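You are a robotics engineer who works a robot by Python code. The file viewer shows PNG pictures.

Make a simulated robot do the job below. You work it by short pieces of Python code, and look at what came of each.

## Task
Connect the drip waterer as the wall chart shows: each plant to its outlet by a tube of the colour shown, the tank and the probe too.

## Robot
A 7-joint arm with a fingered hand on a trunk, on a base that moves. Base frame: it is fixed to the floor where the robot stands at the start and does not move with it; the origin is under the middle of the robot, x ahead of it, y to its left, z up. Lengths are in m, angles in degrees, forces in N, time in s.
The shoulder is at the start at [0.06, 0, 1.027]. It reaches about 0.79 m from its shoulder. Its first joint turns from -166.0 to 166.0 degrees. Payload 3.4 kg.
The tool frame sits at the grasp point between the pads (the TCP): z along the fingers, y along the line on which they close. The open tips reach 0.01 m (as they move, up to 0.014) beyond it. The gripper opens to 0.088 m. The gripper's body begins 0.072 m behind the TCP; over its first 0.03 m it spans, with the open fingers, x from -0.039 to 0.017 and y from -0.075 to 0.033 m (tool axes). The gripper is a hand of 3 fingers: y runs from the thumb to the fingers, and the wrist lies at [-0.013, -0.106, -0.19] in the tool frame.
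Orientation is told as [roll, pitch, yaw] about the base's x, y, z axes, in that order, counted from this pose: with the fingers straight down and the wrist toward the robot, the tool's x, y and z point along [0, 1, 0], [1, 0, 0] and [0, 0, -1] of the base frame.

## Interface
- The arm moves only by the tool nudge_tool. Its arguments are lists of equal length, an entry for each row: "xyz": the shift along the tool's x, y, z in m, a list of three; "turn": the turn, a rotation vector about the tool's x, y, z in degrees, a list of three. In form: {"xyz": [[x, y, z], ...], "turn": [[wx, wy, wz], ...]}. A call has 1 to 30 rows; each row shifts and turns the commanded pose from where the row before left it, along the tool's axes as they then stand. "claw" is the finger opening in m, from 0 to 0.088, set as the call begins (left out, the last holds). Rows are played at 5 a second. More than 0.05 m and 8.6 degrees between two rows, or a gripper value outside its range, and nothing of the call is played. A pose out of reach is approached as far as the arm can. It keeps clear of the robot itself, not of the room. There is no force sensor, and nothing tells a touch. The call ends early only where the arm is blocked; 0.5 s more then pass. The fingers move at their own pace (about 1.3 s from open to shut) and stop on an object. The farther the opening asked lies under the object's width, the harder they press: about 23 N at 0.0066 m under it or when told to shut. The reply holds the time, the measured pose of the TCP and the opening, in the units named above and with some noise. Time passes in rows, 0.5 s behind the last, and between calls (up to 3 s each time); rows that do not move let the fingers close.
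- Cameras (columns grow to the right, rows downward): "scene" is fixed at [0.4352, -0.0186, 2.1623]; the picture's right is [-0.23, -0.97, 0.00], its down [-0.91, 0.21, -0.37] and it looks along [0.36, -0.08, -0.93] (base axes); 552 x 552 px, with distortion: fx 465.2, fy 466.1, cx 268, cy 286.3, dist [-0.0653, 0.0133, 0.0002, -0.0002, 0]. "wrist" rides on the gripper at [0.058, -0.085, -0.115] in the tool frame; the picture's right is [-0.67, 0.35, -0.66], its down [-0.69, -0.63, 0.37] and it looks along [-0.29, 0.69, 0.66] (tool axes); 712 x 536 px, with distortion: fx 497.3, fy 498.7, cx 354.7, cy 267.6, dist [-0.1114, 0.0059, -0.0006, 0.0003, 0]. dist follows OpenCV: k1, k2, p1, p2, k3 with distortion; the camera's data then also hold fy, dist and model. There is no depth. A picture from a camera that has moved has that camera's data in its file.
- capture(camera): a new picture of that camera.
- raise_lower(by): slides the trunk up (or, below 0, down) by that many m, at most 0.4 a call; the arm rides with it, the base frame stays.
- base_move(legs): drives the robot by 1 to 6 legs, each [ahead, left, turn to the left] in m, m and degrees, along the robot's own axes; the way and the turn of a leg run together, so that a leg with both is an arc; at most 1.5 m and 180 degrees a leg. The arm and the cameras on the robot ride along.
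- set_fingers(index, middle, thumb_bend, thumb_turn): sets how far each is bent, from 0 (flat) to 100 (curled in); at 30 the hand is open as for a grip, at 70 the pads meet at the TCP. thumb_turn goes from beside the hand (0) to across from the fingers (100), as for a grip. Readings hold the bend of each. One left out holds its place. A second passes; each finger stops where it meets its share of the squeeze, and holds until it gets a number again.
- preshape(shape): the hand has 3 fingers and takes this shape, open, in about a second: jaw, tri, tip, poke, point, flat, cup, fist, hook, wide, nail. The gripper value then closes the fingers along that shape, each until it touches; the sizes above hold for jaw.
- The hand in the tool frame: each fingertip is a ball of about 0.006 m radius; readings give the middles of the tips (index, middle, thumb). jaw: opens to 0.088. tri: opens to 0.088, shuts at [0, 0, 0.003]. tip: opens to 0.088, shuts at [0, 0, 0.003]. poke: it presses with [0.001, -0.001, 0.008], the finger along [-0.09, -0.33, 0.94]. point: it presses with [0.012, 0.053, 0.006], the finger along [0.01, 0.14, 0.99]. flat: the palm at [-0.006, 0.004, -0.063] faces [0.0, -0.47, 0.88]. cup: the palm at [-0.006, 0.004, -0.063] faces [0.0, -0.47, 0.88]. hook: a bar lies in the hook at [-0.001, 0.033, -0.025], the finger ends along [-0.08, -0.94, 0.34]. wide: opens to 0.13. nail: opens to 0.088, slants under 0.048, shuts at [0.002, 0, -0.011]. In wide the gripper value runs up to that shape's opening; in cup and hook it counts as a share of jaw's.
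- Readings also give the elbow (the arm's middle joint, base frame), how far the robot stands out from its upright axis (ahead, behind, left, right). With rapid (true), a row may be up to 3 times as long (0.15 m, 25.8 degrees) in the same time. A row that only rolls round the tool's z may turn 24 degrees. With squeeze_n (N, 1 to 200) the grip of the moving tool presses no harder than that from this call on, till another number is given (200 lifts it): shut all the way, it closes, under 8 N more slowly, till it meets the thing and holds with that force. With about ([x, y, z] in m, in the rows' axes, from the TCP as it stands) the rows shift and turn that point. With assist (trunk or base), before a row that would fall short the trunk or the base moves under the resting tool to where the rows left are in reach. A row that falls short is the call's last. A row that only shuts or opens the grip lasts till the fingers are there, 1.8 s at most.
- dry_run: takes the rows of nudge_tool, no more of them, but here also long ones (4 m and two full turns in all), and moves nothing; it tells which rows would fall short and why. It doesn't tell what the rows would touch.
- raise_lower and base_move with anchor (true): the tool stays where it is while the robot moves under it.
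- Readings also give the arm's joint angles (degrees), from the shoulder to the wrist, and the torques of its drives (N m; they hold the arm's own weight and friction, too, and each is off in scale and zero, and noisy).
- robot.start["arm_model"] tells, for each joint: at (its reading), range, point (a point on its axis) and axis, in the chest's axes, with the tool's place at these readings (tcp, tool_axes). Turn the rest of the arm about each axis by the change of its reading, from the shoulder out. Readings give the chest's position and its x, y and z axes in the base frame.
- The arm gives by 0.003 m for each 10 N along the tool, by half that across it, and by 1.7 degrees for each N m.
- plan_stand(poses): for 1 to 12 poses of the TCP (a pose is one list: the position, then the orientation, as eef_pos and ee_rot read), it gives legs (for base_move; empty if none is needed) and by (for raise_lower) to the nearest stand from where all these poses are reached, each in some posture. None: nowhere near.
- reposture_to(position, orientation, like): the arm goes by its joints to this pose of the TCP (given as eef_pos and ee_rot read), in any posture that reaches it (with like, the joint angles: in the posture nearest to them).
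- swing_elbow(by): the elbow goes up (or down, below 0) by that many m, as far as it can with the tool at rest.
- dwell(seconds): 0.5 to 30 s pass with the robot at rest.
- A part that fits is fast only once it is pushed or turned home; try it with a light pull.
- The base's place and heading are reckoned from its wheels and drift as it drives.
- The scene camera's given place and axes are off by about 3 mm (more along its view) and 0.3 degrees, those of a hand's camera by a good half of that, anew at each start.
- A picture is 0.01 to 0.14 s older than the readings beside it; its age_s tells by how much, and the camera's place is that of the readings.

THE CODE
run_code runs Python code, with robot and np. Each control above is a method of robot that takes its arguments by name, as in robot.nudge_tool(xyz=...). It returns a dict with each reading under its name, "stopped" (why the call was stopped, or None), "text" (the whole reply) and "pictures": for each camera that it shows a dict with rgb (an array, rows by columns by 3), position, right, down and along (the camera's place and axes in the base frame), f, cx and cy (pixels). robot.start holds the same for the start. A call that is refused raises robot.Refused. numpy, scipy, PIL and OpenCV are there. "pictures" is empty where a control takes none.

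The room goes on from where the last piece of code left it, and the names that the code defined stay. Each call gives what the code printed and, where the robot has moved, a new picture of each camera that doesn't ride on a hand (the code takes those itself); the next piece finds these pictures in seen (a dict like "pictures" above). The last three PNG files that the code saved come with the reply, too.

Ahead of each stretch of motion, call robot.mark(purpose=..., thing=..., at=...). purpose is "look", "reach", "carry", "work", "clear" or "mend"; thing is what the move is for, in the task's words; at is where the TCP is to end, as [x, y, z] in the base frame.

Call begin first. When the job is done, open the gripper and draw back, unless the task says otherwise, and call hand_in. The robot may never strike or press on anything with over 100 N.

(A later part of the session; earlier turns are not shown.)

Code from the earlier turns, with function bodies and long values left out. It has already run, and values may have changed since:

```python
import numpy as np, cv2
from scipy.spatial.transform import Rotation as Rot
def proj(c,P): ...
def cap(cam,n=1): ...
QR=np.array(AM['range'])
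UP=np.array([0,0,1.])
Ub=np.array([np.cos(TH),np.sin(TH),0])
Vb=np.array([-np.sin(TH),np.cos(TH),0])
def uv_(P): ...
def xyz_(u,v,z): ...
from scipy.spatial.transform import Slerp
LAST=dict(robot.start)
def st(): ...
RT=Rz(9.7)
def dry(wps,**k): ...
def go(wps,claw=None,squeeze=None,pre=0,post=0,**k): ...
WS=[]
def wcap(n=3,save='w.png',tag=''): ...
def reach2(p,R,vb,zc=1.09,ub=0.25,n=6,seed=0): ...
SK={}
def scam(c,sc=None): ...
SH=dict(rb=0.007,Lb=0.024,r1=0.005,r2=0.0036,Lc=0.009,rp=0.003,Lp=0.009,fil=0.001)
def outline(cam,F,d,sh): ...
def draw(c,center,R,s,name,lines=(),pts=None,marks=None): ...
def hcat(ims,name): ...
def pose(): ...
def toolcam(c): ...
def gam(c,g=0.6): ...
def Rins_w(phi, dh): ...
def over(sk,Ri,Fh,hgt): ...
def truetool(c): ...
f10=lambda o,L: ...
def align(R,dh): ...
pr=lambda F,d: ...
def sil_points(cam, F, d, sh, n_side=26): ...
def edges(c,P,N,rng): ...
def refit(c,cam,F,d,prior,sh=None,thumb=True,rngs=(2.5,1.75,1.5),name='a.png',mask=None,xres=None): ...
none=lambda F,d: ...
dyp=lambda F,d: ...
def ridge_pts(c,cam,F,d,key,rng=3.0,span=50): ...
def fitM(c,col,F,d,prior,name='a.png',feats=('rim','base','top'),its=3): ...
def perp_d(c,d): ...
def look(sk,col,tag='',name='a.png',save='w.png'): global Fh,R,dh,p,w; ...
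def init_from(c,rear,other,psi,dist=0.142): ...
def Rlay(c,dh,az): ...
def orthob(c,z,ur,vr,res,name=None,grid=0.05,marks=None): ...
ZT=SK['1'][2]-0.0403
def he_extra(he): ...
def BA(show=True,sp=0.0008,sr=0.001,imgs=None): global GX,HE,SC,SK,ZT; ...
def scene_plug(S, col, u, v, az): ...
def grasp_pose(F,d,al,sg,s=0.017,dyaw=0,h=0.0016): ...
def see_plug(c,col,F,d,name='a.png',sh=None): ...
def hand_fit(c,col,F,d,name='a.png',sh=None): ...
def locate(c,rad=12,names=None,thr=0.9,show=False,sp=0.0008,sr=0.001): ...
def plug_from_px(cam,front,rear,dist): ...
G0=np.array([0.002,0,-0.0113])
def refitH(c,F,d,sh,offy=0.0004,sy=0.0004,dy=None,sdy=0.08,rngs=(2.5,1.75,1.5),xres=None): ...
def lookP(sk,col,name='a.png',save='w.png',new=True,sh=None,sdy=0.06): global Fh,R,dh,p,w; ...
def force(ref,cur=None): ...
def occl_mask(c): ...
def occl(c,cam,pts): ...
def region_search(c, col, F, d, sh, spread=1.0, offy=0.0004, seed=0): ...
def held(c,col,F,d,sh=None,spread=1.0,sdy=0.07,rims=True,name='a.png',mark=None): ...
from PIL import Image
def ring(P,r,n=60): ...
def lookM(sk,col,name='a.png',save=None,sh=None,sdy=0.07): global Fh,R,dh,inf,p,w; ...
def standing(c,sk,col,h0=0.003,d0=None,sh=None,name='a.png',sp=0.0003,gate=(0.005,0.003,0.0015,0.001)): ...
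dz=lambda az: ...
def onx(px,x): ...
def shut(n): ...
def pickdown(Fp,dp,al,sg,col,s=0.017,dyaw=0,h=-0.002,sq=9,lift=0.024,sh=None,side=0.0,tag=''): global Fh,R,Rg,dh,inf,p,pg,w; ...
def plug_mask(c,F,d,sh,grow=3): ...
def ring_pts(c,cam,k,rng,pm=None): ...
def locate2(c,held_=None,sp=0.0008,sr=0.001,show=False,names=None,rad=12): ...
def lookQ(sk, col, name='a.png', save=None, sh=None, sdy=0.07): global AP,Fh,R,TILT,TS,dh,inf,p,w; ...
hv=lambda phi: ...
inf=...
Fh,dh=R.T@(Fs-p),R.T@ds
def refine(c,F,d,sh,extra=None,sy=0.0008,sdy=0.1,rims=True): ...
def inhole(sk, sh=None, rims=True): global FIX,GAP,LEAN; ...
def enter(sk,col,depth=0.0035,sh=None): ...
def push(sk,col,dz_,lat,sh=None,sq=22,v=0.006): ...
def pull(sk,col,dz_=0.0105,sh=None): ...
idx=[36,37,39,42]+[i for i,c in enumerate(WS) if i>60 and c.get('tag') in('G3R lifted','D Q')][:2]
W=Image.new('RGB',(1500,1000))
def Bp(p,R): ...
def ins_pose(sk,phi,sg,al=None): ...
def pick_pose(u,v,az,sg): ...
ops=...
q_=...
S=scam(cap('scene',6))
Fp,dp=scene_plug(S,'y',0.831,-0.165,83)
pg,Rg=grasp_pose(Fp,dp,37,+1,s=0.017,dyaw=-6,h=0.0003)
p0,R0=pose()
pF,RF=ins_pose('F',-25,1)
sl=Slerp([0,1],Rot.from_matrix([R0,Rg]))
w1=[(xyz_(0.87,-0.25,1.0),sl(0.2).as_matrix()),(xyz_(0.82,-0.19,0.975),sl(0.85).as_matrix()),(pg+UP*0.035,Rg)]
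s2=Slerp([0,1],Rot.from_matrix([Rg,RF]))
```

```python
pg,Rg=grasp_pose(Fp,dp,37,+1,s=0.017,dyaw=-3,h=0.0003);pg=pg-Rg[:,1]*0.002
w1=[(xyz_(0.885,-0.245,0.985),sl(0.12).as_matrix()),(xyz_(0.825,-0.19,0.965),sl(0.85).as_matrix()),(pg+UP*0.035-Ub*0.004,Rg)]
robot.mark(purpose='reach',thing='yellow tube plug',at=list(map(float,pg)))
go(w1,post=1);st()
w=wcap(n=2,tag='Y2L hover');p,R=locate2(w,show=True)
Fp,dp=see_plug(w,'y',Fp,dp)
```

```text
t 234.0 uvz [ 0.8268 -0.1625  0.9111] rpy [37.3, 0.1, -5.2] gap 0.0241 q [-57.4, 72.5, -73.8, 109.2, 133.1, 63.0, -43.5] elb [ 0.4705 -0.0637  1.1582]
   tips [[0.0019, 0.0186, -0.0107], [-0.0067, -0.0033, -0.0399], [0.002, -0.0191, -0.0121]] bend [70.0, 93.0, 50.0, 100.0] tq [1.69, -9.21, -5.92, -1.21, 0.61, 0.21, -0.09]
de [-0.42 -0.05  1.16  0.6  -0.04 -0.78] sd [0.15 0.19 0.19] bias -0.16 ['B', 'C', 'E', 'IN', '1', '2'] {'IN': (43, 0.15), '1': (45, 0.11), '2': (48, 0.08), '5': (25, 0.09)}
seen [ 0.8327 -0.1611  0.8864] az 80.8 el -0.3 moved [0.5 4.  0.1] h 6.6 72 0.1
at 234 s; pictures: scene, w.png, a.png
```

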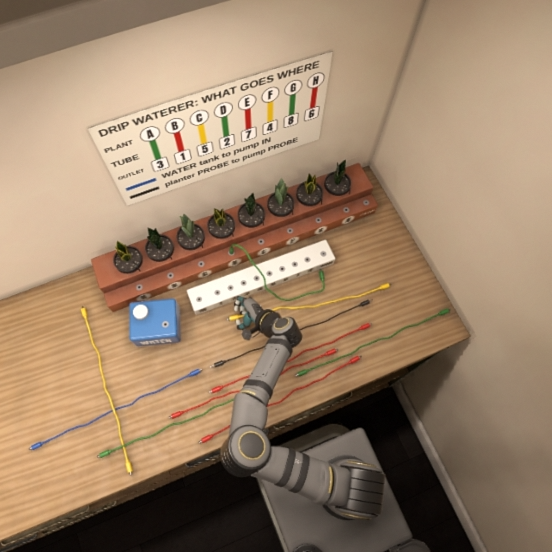

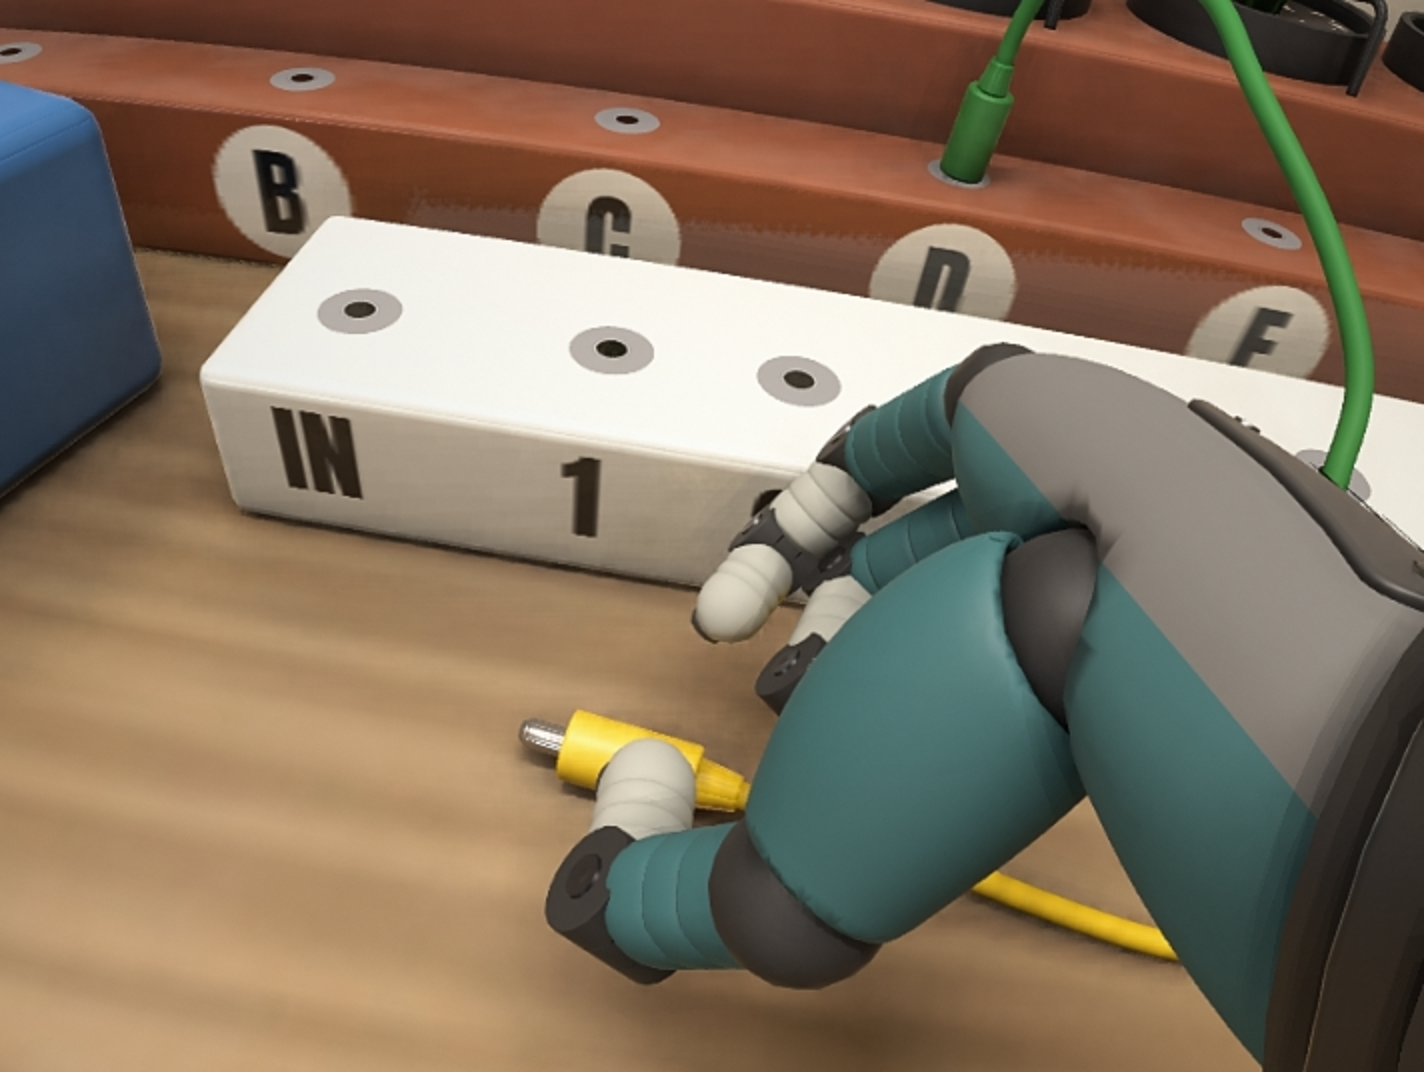

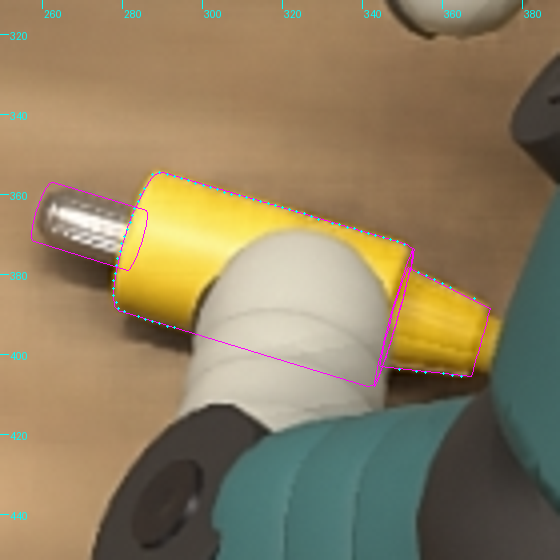

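```python
pickdown(Fp,dp,37,+1,'y',s=0.0175,dyaw=-4,h=0.0003,side=-0.0015,sq=10,tag='Y2L')
```

```text
down force [-1.4  0.3 -0.6] closed [-0.5 -0.2  0.3] gap 0.0105
t 238.7 uvz [ 0.831  -0.1585  0.9004] rpy [36.9, 0.0, -3.4] gap 0.0087 q [-55.8, 73.8, -72.7, 107.0, 133.7, 63.7, -44.6] elb [ 0.4749 -0.0697  1.1485]
   tips [[0.003, 0.0085, -0.0113], [-0.0067, -0.0022, -0.0495], [0.0023, -0.0109, -0.0124]] bend [74.0, 100.0, 50.0, 100.0] tq [0.99, -10.18, -6.3, -0.76, 0.45, 0.17, -0.01]
held al 29.6 dy -0.012 (region 0.024) s -17.9 out 2.7 n 65 med 0.10 dl -0.03  thumb x 2.3
F [ 0.0169 -0.001  -0.0007] d [ 0.8697 -0.0117  0.4935]
at 239 s; pictures: scene, w.png, a.png
```

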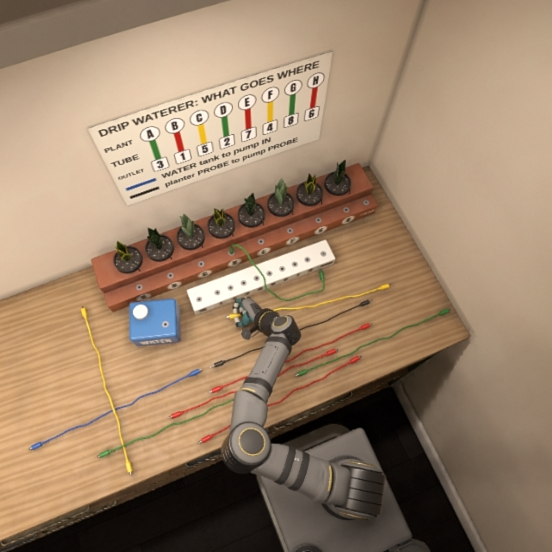

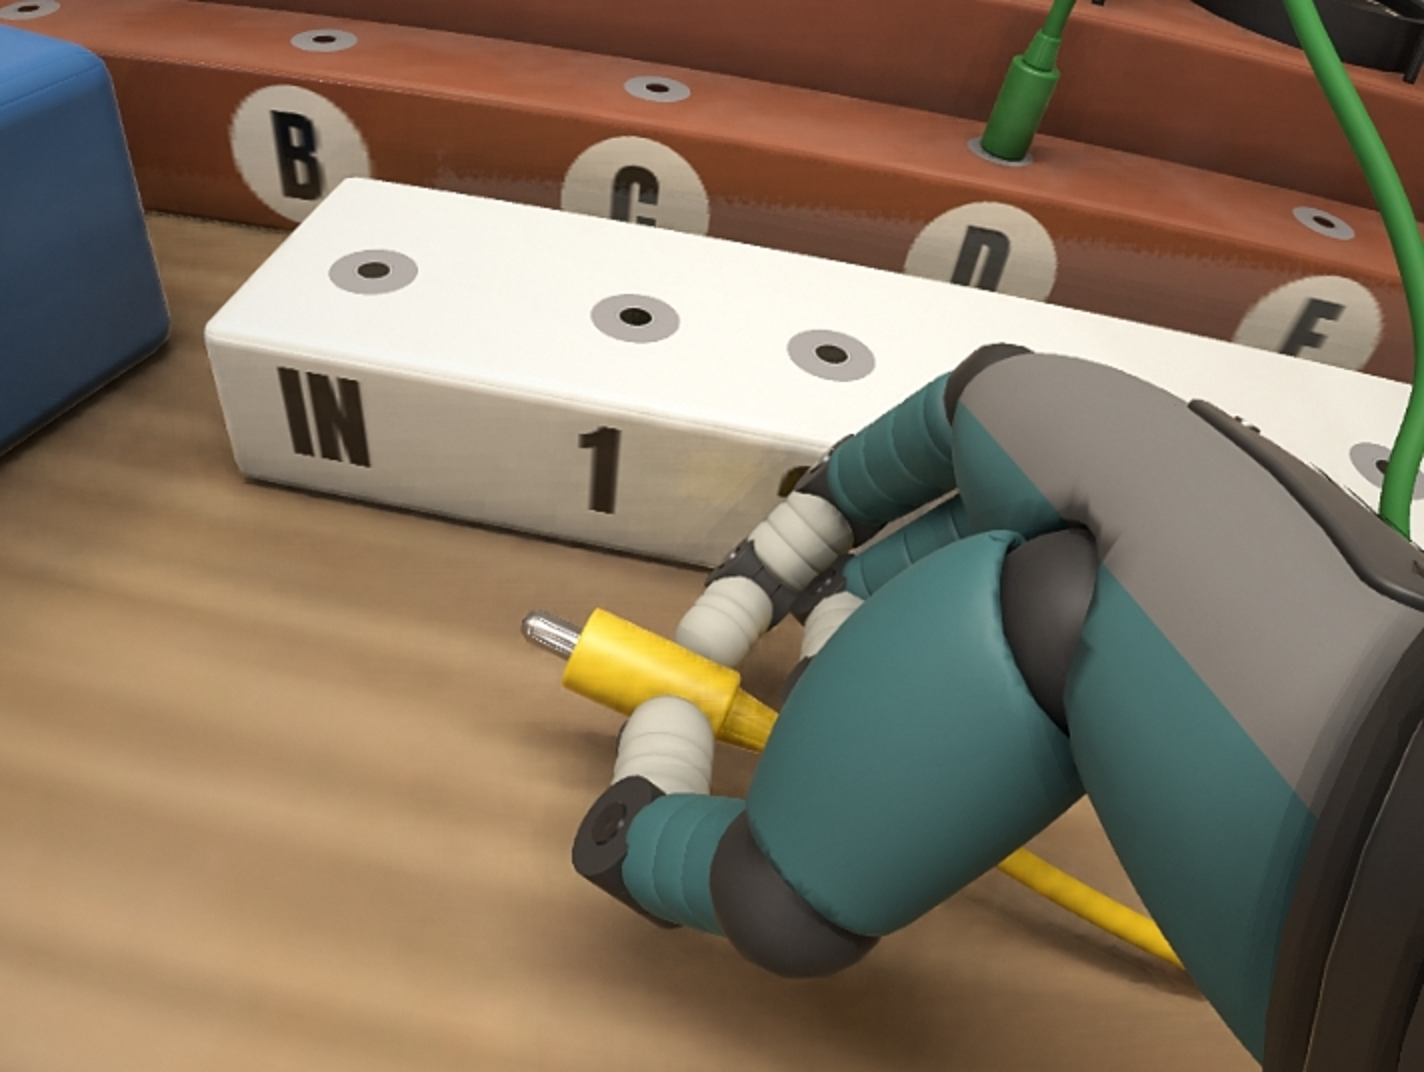

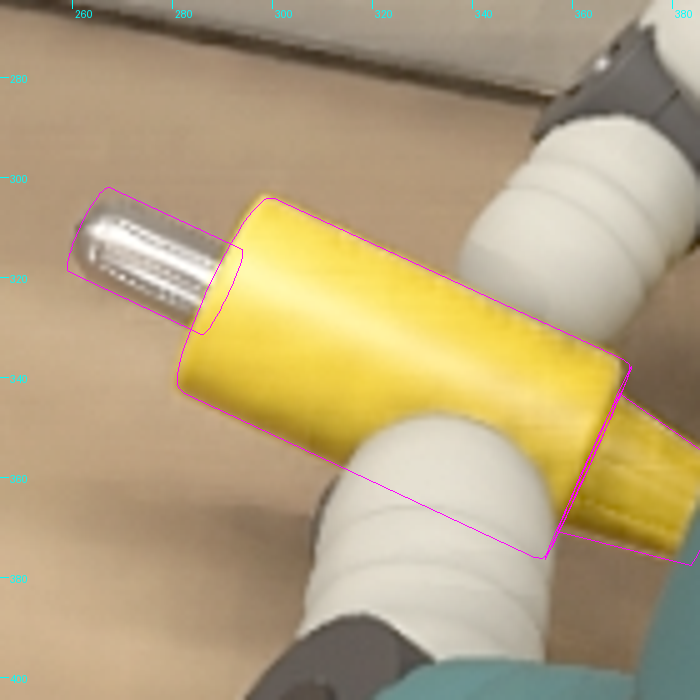

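```python
Ri=Rins_w(-25,dh);pi=over('F',Ri,Fh,0.009+0.005);s2=Slerp([0,1],Rot.from_matrix([R,Ri]))
wps=[(xyz_(0.815,-0.22,0.985),s2(0.15).as_matrix()),(xyz_(0.83,-0.38,1.04),s2(0.6).as_matrix()),(xyz_(0.91,-0.475,1.04),s2(0.95).as_matrix()),(pi+UP*0.03-Ub*0.02-Vb*0.015,Ri),(pi+UP*0.008,Ri),(pi,Ri)]
r=dry(wps,start=(p,R))
if 'every row' in r['text']:
    robot.mark(purpose='carry',thing='yellow tube plug to plant F',at=list(map(float,over('F',Ri,Fh,0))))
    wps[-1]=(pi+UP*0.004,Ri);wps[-2]=(pi+UP*0.012,Ri)
    go(wps,start=(p,R),squeeze=16,post=1);st();lookQ('F','y',save='w.png');REF=dict(LAST)
```

```text
20 rows: every row is in reach
fingertips at the last pose, as now bent (base frame): [[1.063, -0.223, 0.962], [1.033, -0.227, 0.989], [1.058, -0.243, 0.963]]
t 243.7 uvz [ 1.0178 -0.4127  0.9633] rpy [-60.6, -0.8, 74.1] gap 0.0063 q [-5.1, 87.2, -80.1, 45.3, 147.1, 56.1, -151.1] elb [ 0.5715 -0.27    1.0869]
   tips [[0.0036, 0.0075, -0.0116], [-0.0069, -0.0017, -0.0495], [0.0037, -0.0116, -0.0119]] bend [74.0, 100.0, 50.0, 100.0] tq [1.12, -14.57, -4.42, -0.7, 0.53, -0.08, -0.04]
held al 7.8 dy 0.017 (region 0.139) s -17.2 out 3.0 n 62 med 0.12 dl -0.01  thumb x 3.7
['E'] {'E': 48, 'F': 33, '8': 16} tip-sock [-9.3  4.3 10.5] tilt [-18.3  10.7] axis at pinch [-0.9 -0.6 34.9] t 243.7
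at 244 s; pictures: scene, w.png, a.png
```

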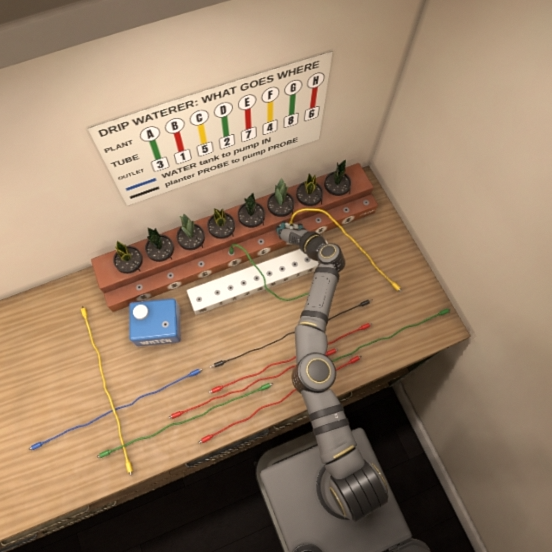

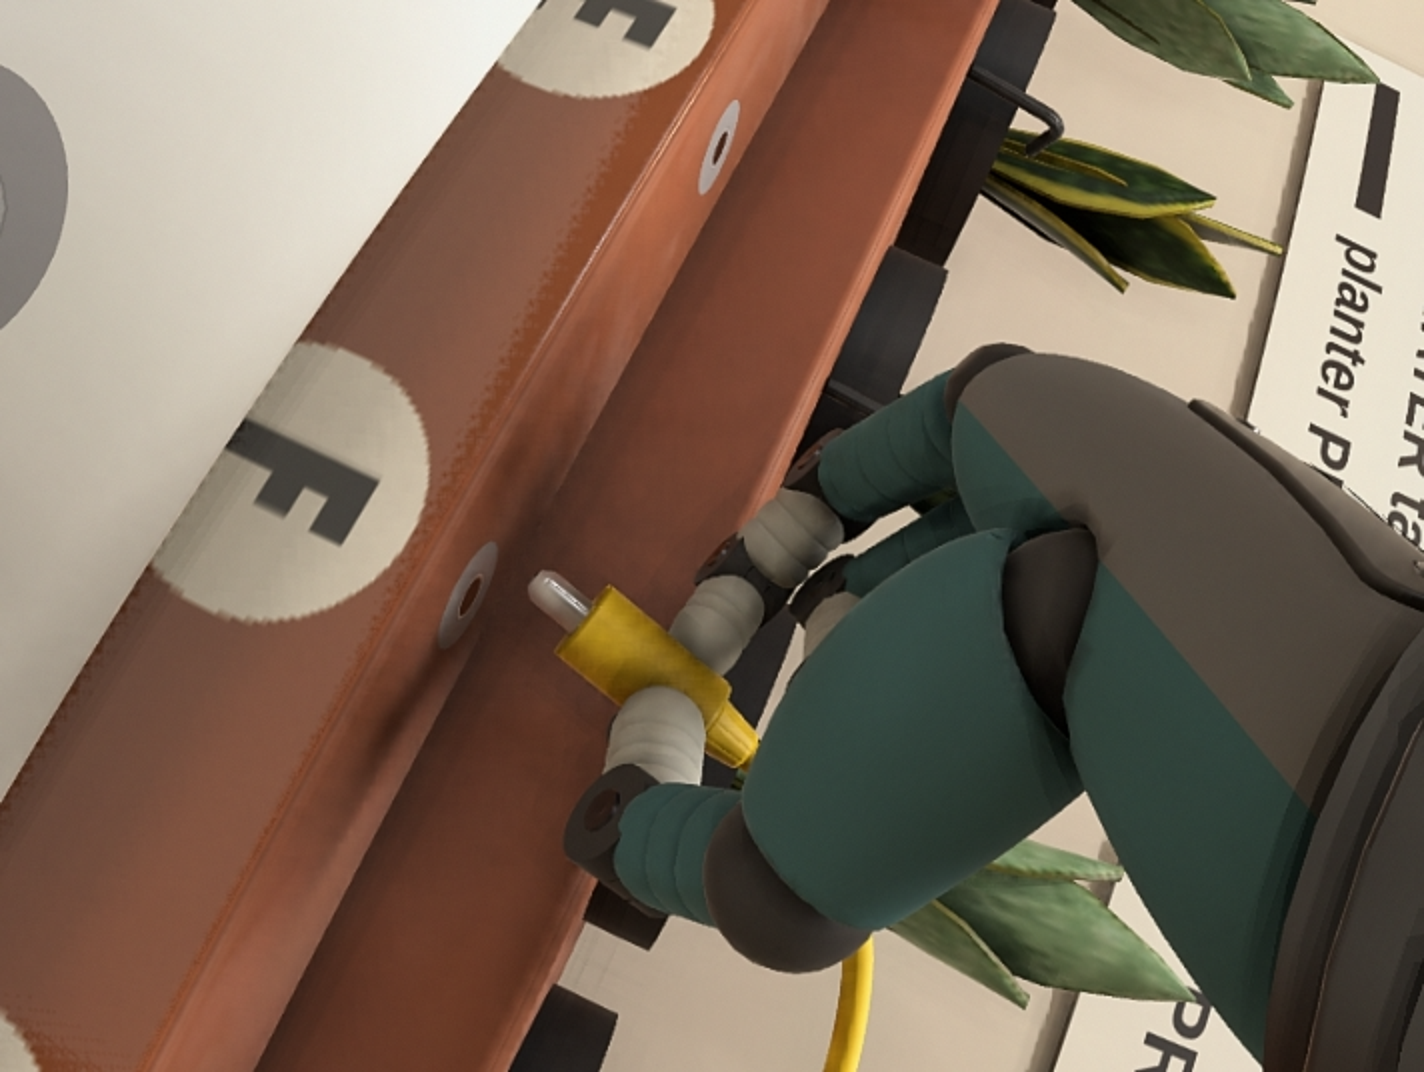

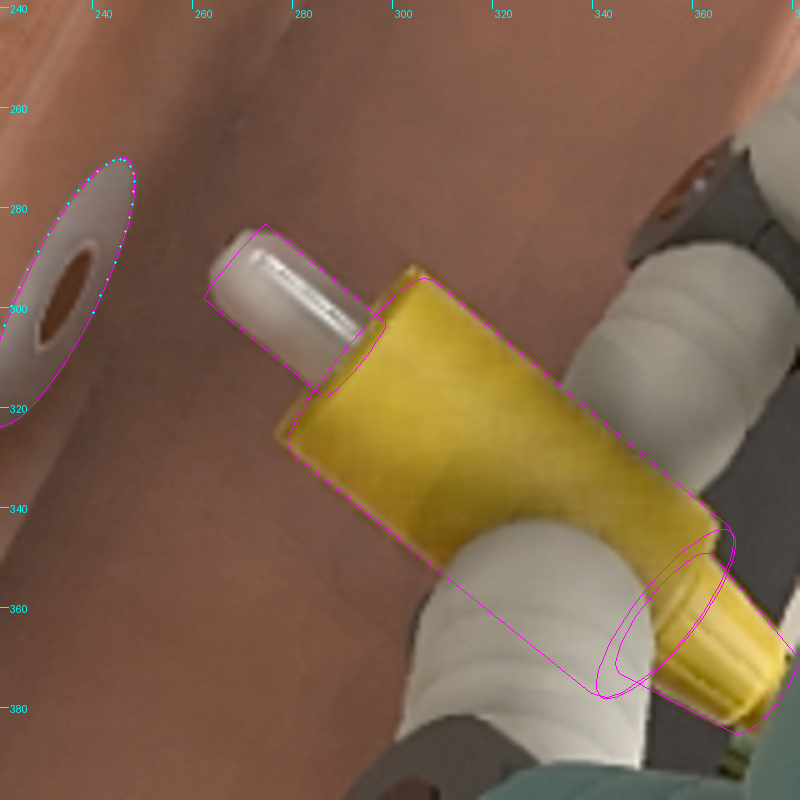

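```python
mid=(w['tips'][0]+w['tips'][2])/2;tc=toolcam(w);ims=[]
for al,dy in ((8,0.02),(12,0.10),(16,0.18)):
    a=np.radians(al);d0=np.array([np.cos(a),dy,np.sin(a)]);d0/=np.linalg.norm(d0)
    F0=Fh+dh*inf['s']-d0*inf['s']
    F1,d1,i1=refitH(w,F0,d0,SH,dy=dy,sdy=0.3,rngs=(3.5,2.5,1.75,1.5))
    print(np.round(F1,4),np.round(d1,3),i1,'al %.1f'%np.degrees(np.arctan2(d1[2],d1[0])),np.round(uv_(p+R@(F1+d1*0.0062)-SK['F'])*1e3,1))
    P_,N_=sil_points(tc,F1,d1,SH);E_,b_,ok_=edges(w,P_,N_,1.5);ok_&=~occl(w,tc,P_)
    ims.append(draw(gam(w,0.7),proj(tc,F1-d1*0.011),68,4,None,outline(tc,F1,d1,SH),E_[ok_]))
hcat(ims,'b.png')
```

```text
[ 0.0203 -0.0004 -0.0052] [0.978 0.067 0.198] {'n': 63, 'med': 0.17, 'dl': np.float64(0.03)} al 11.5 [-6.5  4.3 12.4]
[ 0.0204 -0.0004 -0.0052] [0.977 0.07  0.202] {'n': 56, 'med': 0.15, 'dl': np.float64(0.0)} al 11.7 [-6.5  4.3 12.4]
[ 0.0203  0.0005 -0.0045] [0.961 0.115 0.251] {'n': 55, 'med': 0.16, 'dl': np.float64(-0.09)} al 14.7 [-5.1  4.9 12. ]
at 244 s; pictures: b.png
```

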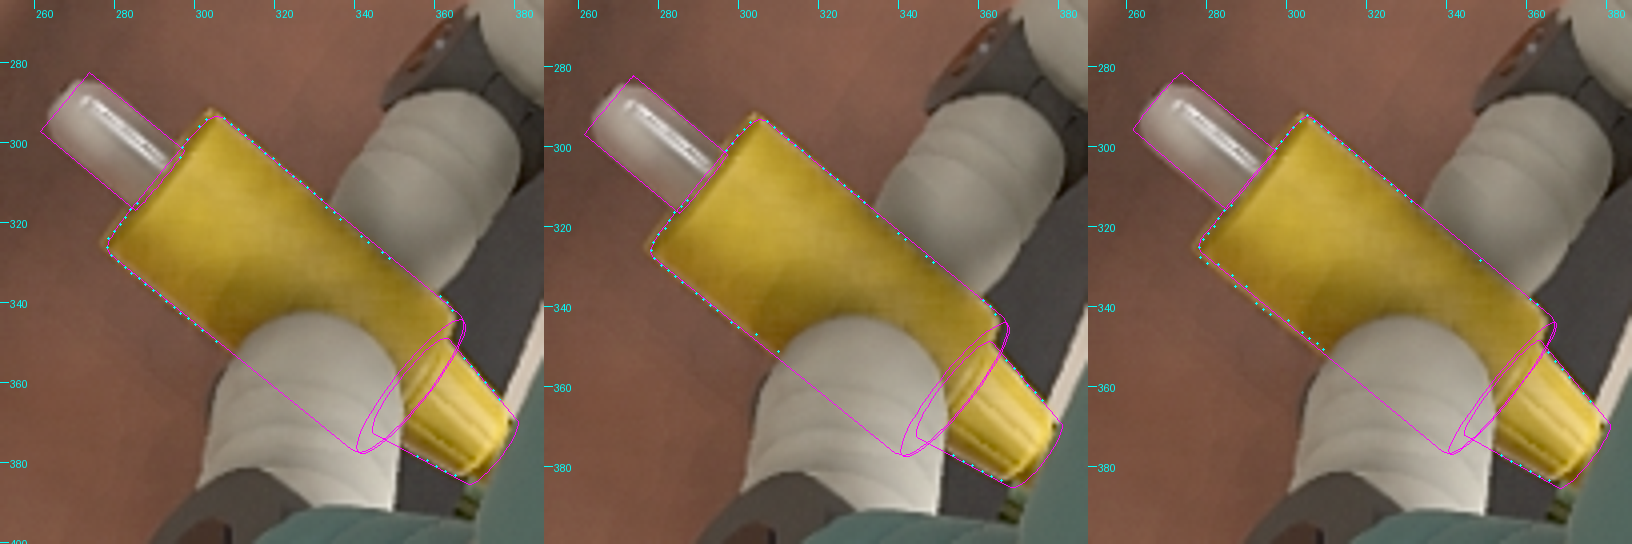

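```python
def dvec(al,dy,sg=1):
    a=np.radians(al);k=np.sqrt(1-dy*dy);return np.array([sg*k*np.cos(a),dy,k*np.sin(a)])
dh=dvec(11.6,0.068);Fh=np.array([0.0206,-0.0004,-0.0051])
Ri=Rins_w(-24,dvec(23,0.068));TIP=Fh+dh*0.0062
pi=SK['F']+UP*0.0040-Ri@TIP
r=dry([(pi+UP*0.005,Ri),(pi,Ri)],start=(p,R),vmax=0.006)
print('camera',uv_(pi+Ri@[0.058,-0.085,-0.115]))
if 'every row' in r['text']:
    robot.mark(purpose='work',thing='yellow tube plug into plant F',at=list(map(float,pi-UP*0.008)))
    go([(pi+UP*0.005,Ri),(pi,Ri)],start=(p,R),vmax=0.006,squeeze=20,post=1);st();lookQ('F','y',save='w.png',sdy=0.04);print('sphere',np.round(uv_(p+R@(Fh+dh*0.0062)-SK['F'])*1e3,1));REF=dict(LAST)
```

```text
4 rows: every row is in reach
fingertips at the last pose, as now bent (base frame): [[1.067, -0.224, 0.956], [1.036, -0.225, 0.982], [1.063, -0.243, 0.958]]
camera [ 0.8706 -0.4449  0.9544]
t 244.9 uvz [ 1.0219 -0.4129  0.9573] rpy [-67.1, 3.9, 77.7] gap 0.0063 q [-4.5, 88.9, -79.5, 44.3, 151.3, 55.8, -162.7] elb [ 0.5681 -0.2702  1.0796]
   tips [[0.003, 0.0084, -0.0108], [-0.0069, -0.0017, -0.0495], [0.0037, -0.0116, -0.0119]] bend [74.0, 100.0, 50.0, 100.0] tq [0.8, -14.11, -4.03, -0.2, 0.64, -0.03, -0.06]
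held al 9.8 dy 0.102 (region 0.129) s -17.6 out 3.1 n 70 med 0.12 dl 0.02  thumb x 3.7
['E'] {'F': 29, '8': 27} tip-sock [-0.6  1.9  1.8] tilt [-11.2   6.7] axis at pinch [ 4.6 -1.2 27.8] t 244.9
sphere [-0.1  1.6  4.6]
at 245 s; pictures: scene, w.png, a.png
```

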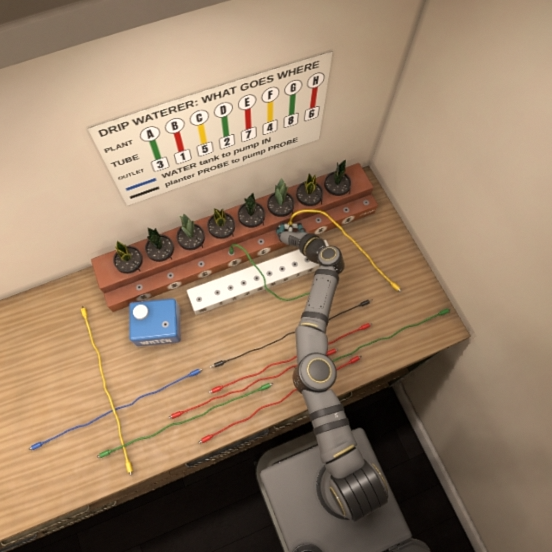

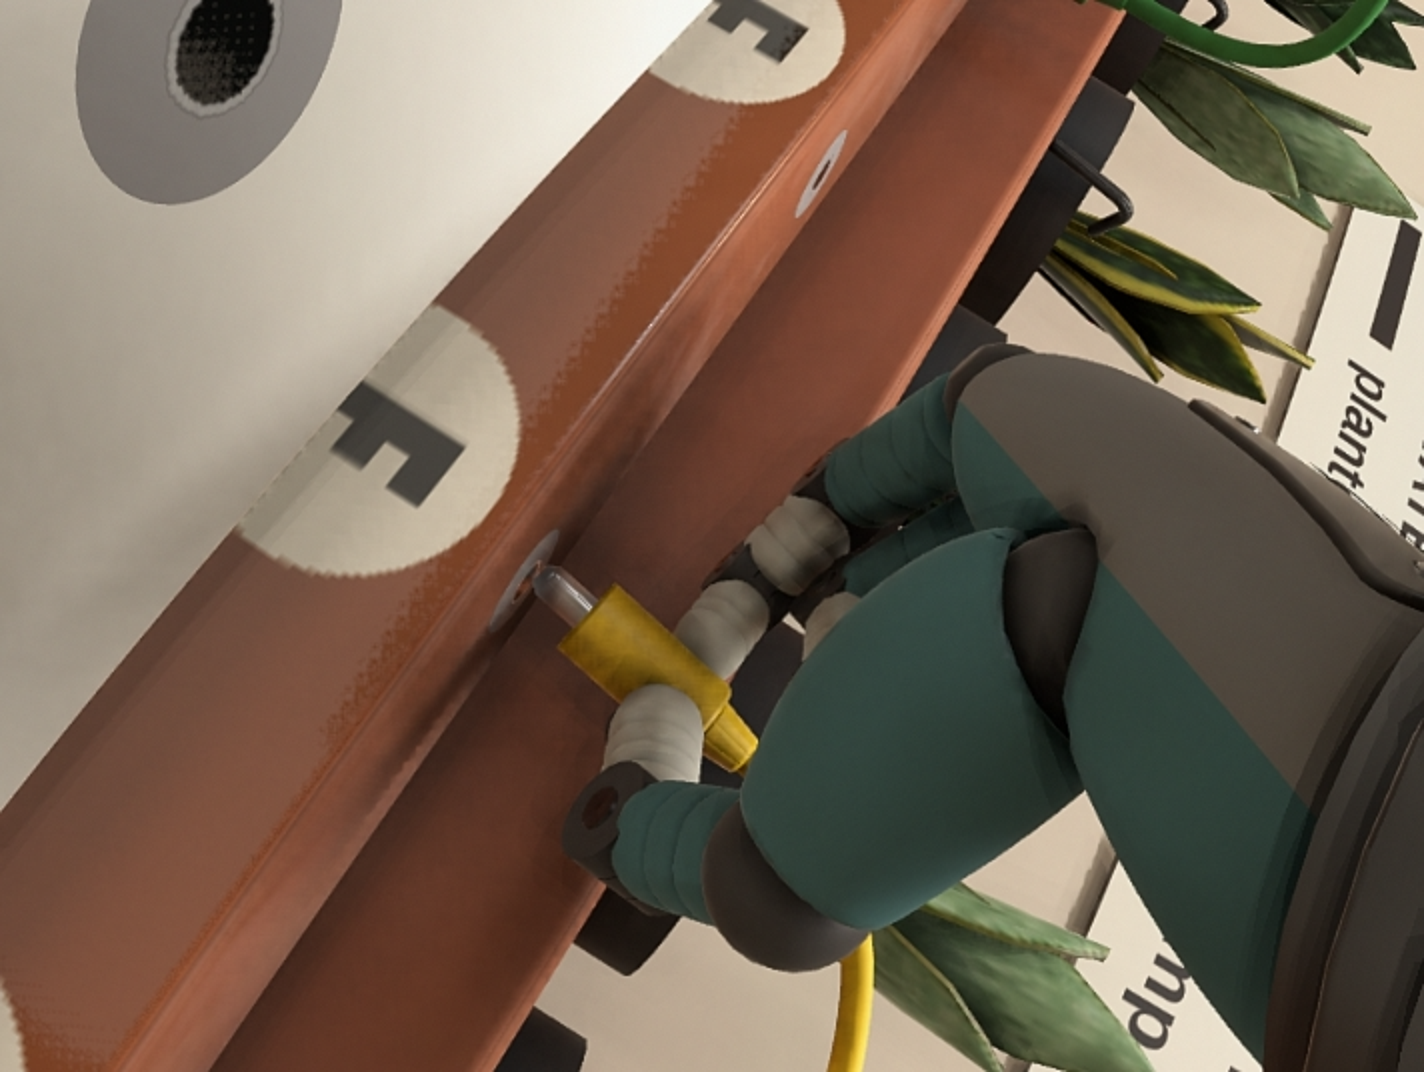

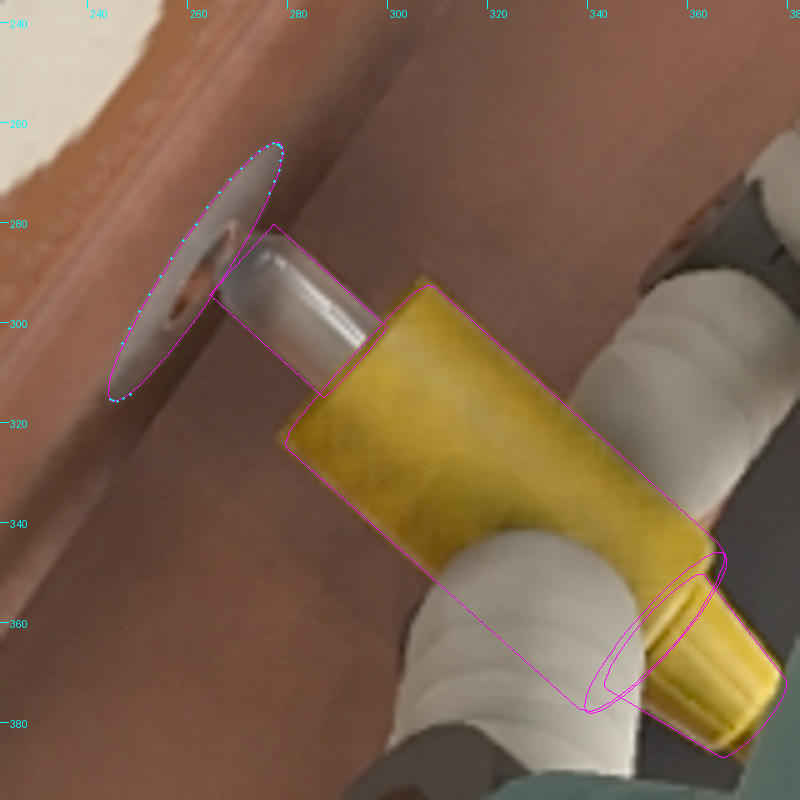

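```python
d_=Ub*0.0007-Vb*0.0015
go([(p+d_-UP*0.001,R),(p+d_-UP*0.0055,R)],start=(p,R),vmax=0.003);print(force(REF));lookQ('F','y',sdy=0.04);print('sphere',np.round(uv_(p+R@(Fh+dh*0.0062)-SK['F'])*1e3,1))
```

```text
[ 0.6  0.4 -4.6]
held al 13.7 dy 0.118 (region 0.118) s -17.3 out 3.0 n 67 med 0.17 dl 0.04  thumb x 3.7
['E'] {} tip-sock [ 2.7  1.3 -2.3] tilt [-7.4  6.2] axis at pinch [ 6.1 -1.6 23.6] t 246.0
sphere [3.1 1.  0.5]
at 246 s; pictures: scene, a.png
```

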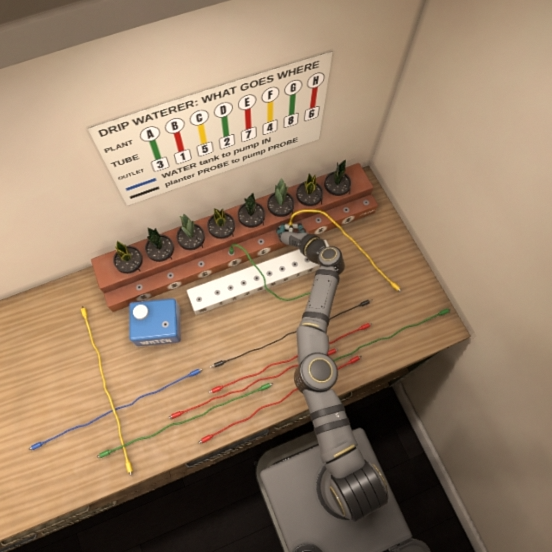

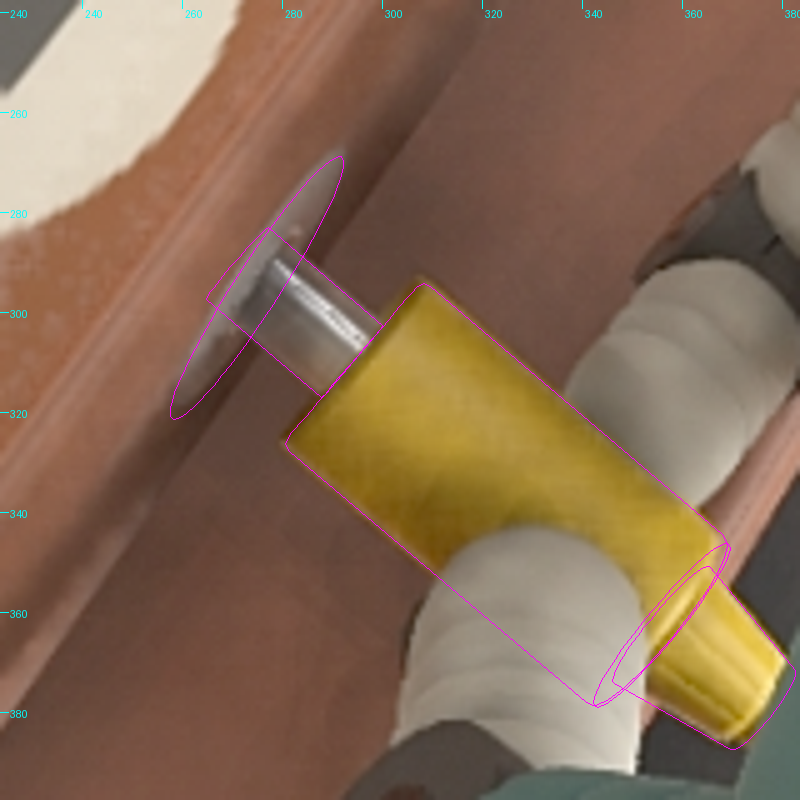

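```python
G_=Fh+dh*inf['s'];Ri=Rins_w(-25,dvec(31,0.10));g1=p+R@G_-Ub*0.0031+Vb*0.0026-UP*0.0012
pi=g1-Ri@G_
r=dry([(pi,Ri)],start=(p,R),vmax=0.003,wmax=3)
if 'every row' in r['text']:
    go([(pi,Ri)],start=(p,R),vmax=0.003,wmax=3);print(force(REF))
    dh=dvec(29,0.08);Fh=G_+dh*0.0173
    lookQ('F','y',sdy=0.06);inhole('F')
```

```text
5 rows: every row is in reach
fingertips at the last pose, as now bent (base frame): [[1.065, -0.224, 0.951], [1.037, -0.224, 0.98], [1.06, -0.242, 0.952]]
[-3.7  0.  -3.7]
held al 21.1 dy 0.017 (region 0.099) s -17.7 out 3.5 n 72 med 0.16 dl 0.02  thumb x 3.0
['E', '8'] {'F': 16, '8': 22} tip-sock [-1.8 -0.3 -3. ] tilt [-10.6  -0.7] axis at pinch [ 3.2  0.  23.2] t 247.5
   in hole: gap 5.7 lean [9.3 0.5] fix [-4.3 -0.2] {'n': 72, 'med': 0.2, 'dl': np.float64(0.06)}
at 248 s; pictures: scene, a.png
```

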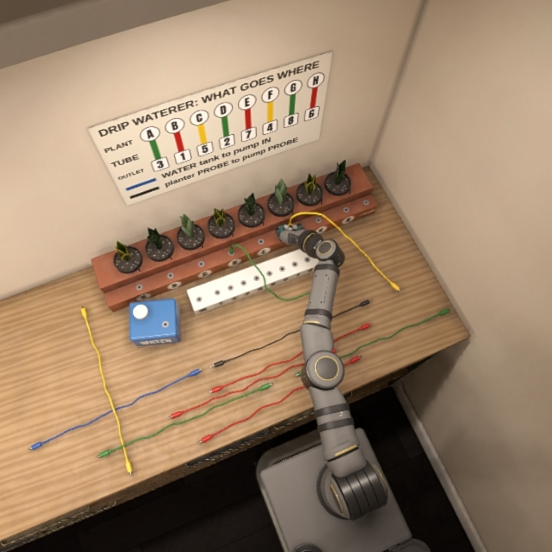

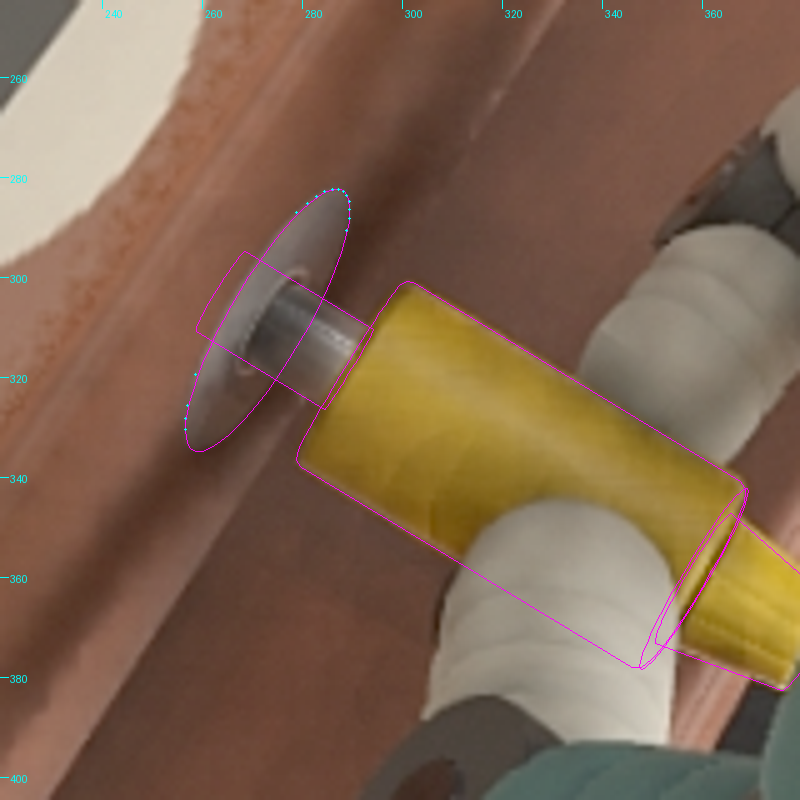

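```python
push('F','y',0.003,-Ub*0.0032-Vb*0.0002,v=0.003)
```

```text
force [-4.2 -2.1 -7.2]
held al 28.9 dy -0.004 (region -0.028) s -17.2 out 4.0 n 59 med 0.20 dl 0.10  thumb x 1.1
['E', '8'] {'F': 15, '8': 33} tip-sock [ 0.3  0.3 -3.7] tilt [-4.1 -4.4] axis at pinch [ 2.1  2.3 22.4] t 248.9
   in hole: gap 5.2 lean [5.5 5.2] fix [-2.4 -2.3] {'n': 67, 'med': 0.23, 'dl': np.float64(0.08)}
at 249 s; pictures: scene, a.png
```

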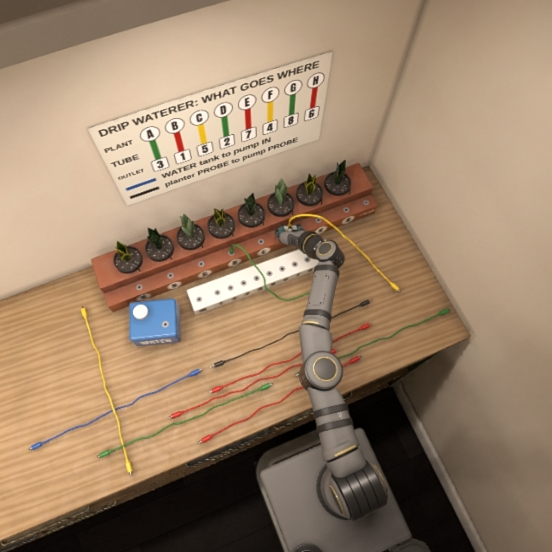

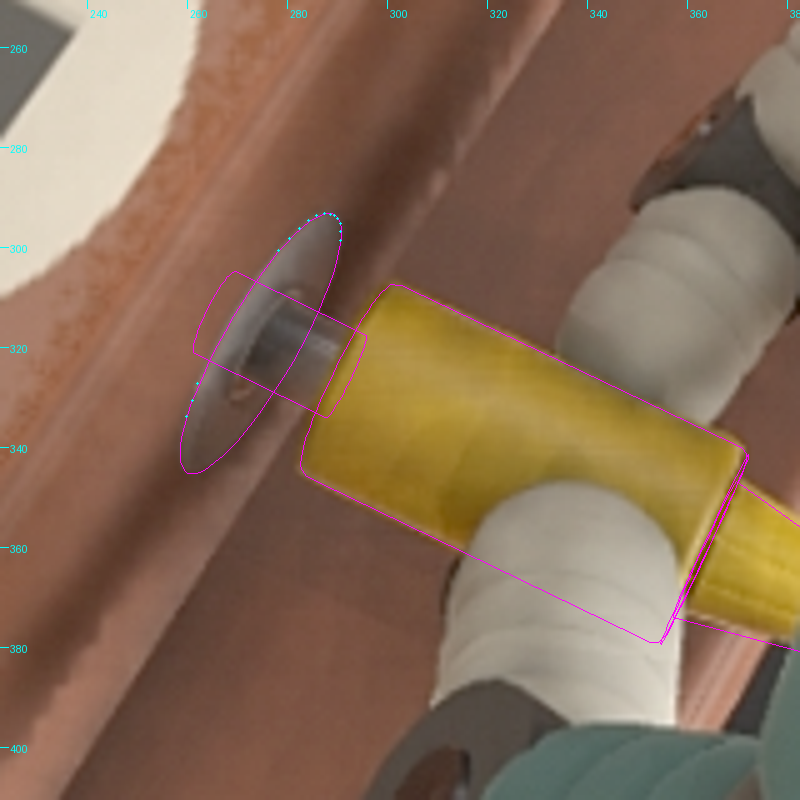

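```python
push('F','y',0.003,-Ub*0.0017-Vb*0.0024,v=0.003);st()
```

```text
force [-3.9 -4.9 -8.8]
held al 30.3 dy 0.012 (region 0.018) s -15.9 out 3.8 n 61 med 0.13 dl 0.04  thumb x 1.1
['E', '8'] {'F': 10, '8': 47} tip-sock [-1.6 -0.5 -4.7] tilt [-2.4 -4.2] axis at pinch [-0.5  1.4 20.2] t 249.9
   in hole: gap 4.2 lean [1.2 4. ] fix [-0.5 -1.6] {'n': 67, 'med': 0.18, 'dl': np.float64(0.08)}
t 249.9 uvz [ 1.0146 -0.4105  0.9463] rpy [-59.0, 5.5, 78.2] gap 0.0058 q [-1.5, 88.6, -81.4, 38.4, 141.7, 56.9, -150.6] elb [ 0.5657 -0.2859  1.0819]
   tips [[0.0034, 0.0097, -0.0098], [-0.0069, -0.0017, -0.0495], [0.0011, -0.0105, -0.0119]] bend [74.0, 100.0, 50.0, 100.0] tq [4.58, -7.87, -3.01, 3.04, -1.34, -0.24, 0.05]
at 250 s; pictures: scene, a.png
```

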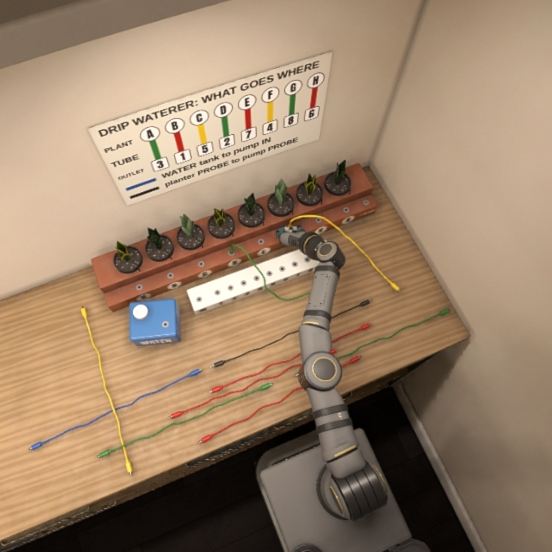

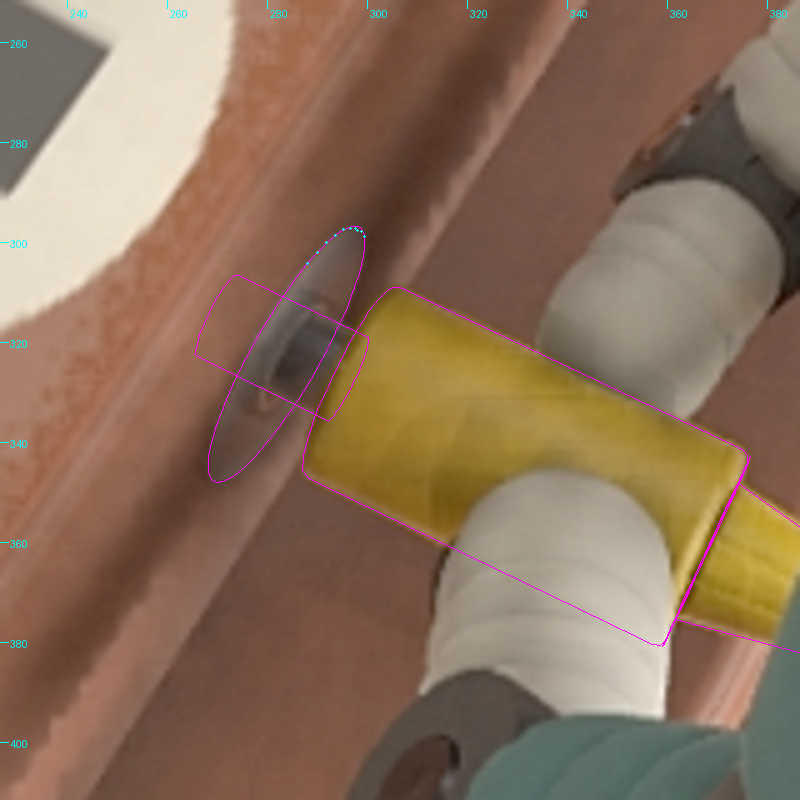

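```python
G_=Fh+dh*inf['s'];Ri=Rins_w(-25,dvec(31,0.015));pi=p+R@G_-Ri@G_
print(np.degrees(Rot.from_matrix(R.T@Ri).magnitude()))
go([(pi,Ri)],start=(p,R),vmax=0.003,wmax=2.5);print(force(REF));lookQ('F','y');inhole('F')
```

```text
5.468824148317169
[-1.3 -2.8 -7.7]
held al 28.4 dy -0.016 (region 0.018) s -16.0 out 3.9 n 62 med 0.16 dl 0.01  thumb x 1.1
['E', '8'] {'8': 47} tip-sock [-2.6 -0.5 -5.1] tilt [-3.1 -0.7] axis at pinch [-1.2 -0.2 19.8] t 251.1
   in hole: gap 3.8 lean [ 0.1 -0.2] fix [-0.   0.1] {'n': 62, 'med': 0.21, 'dl': np.float64(0.07)}
at 251 s; pictures: scene, a.png
```

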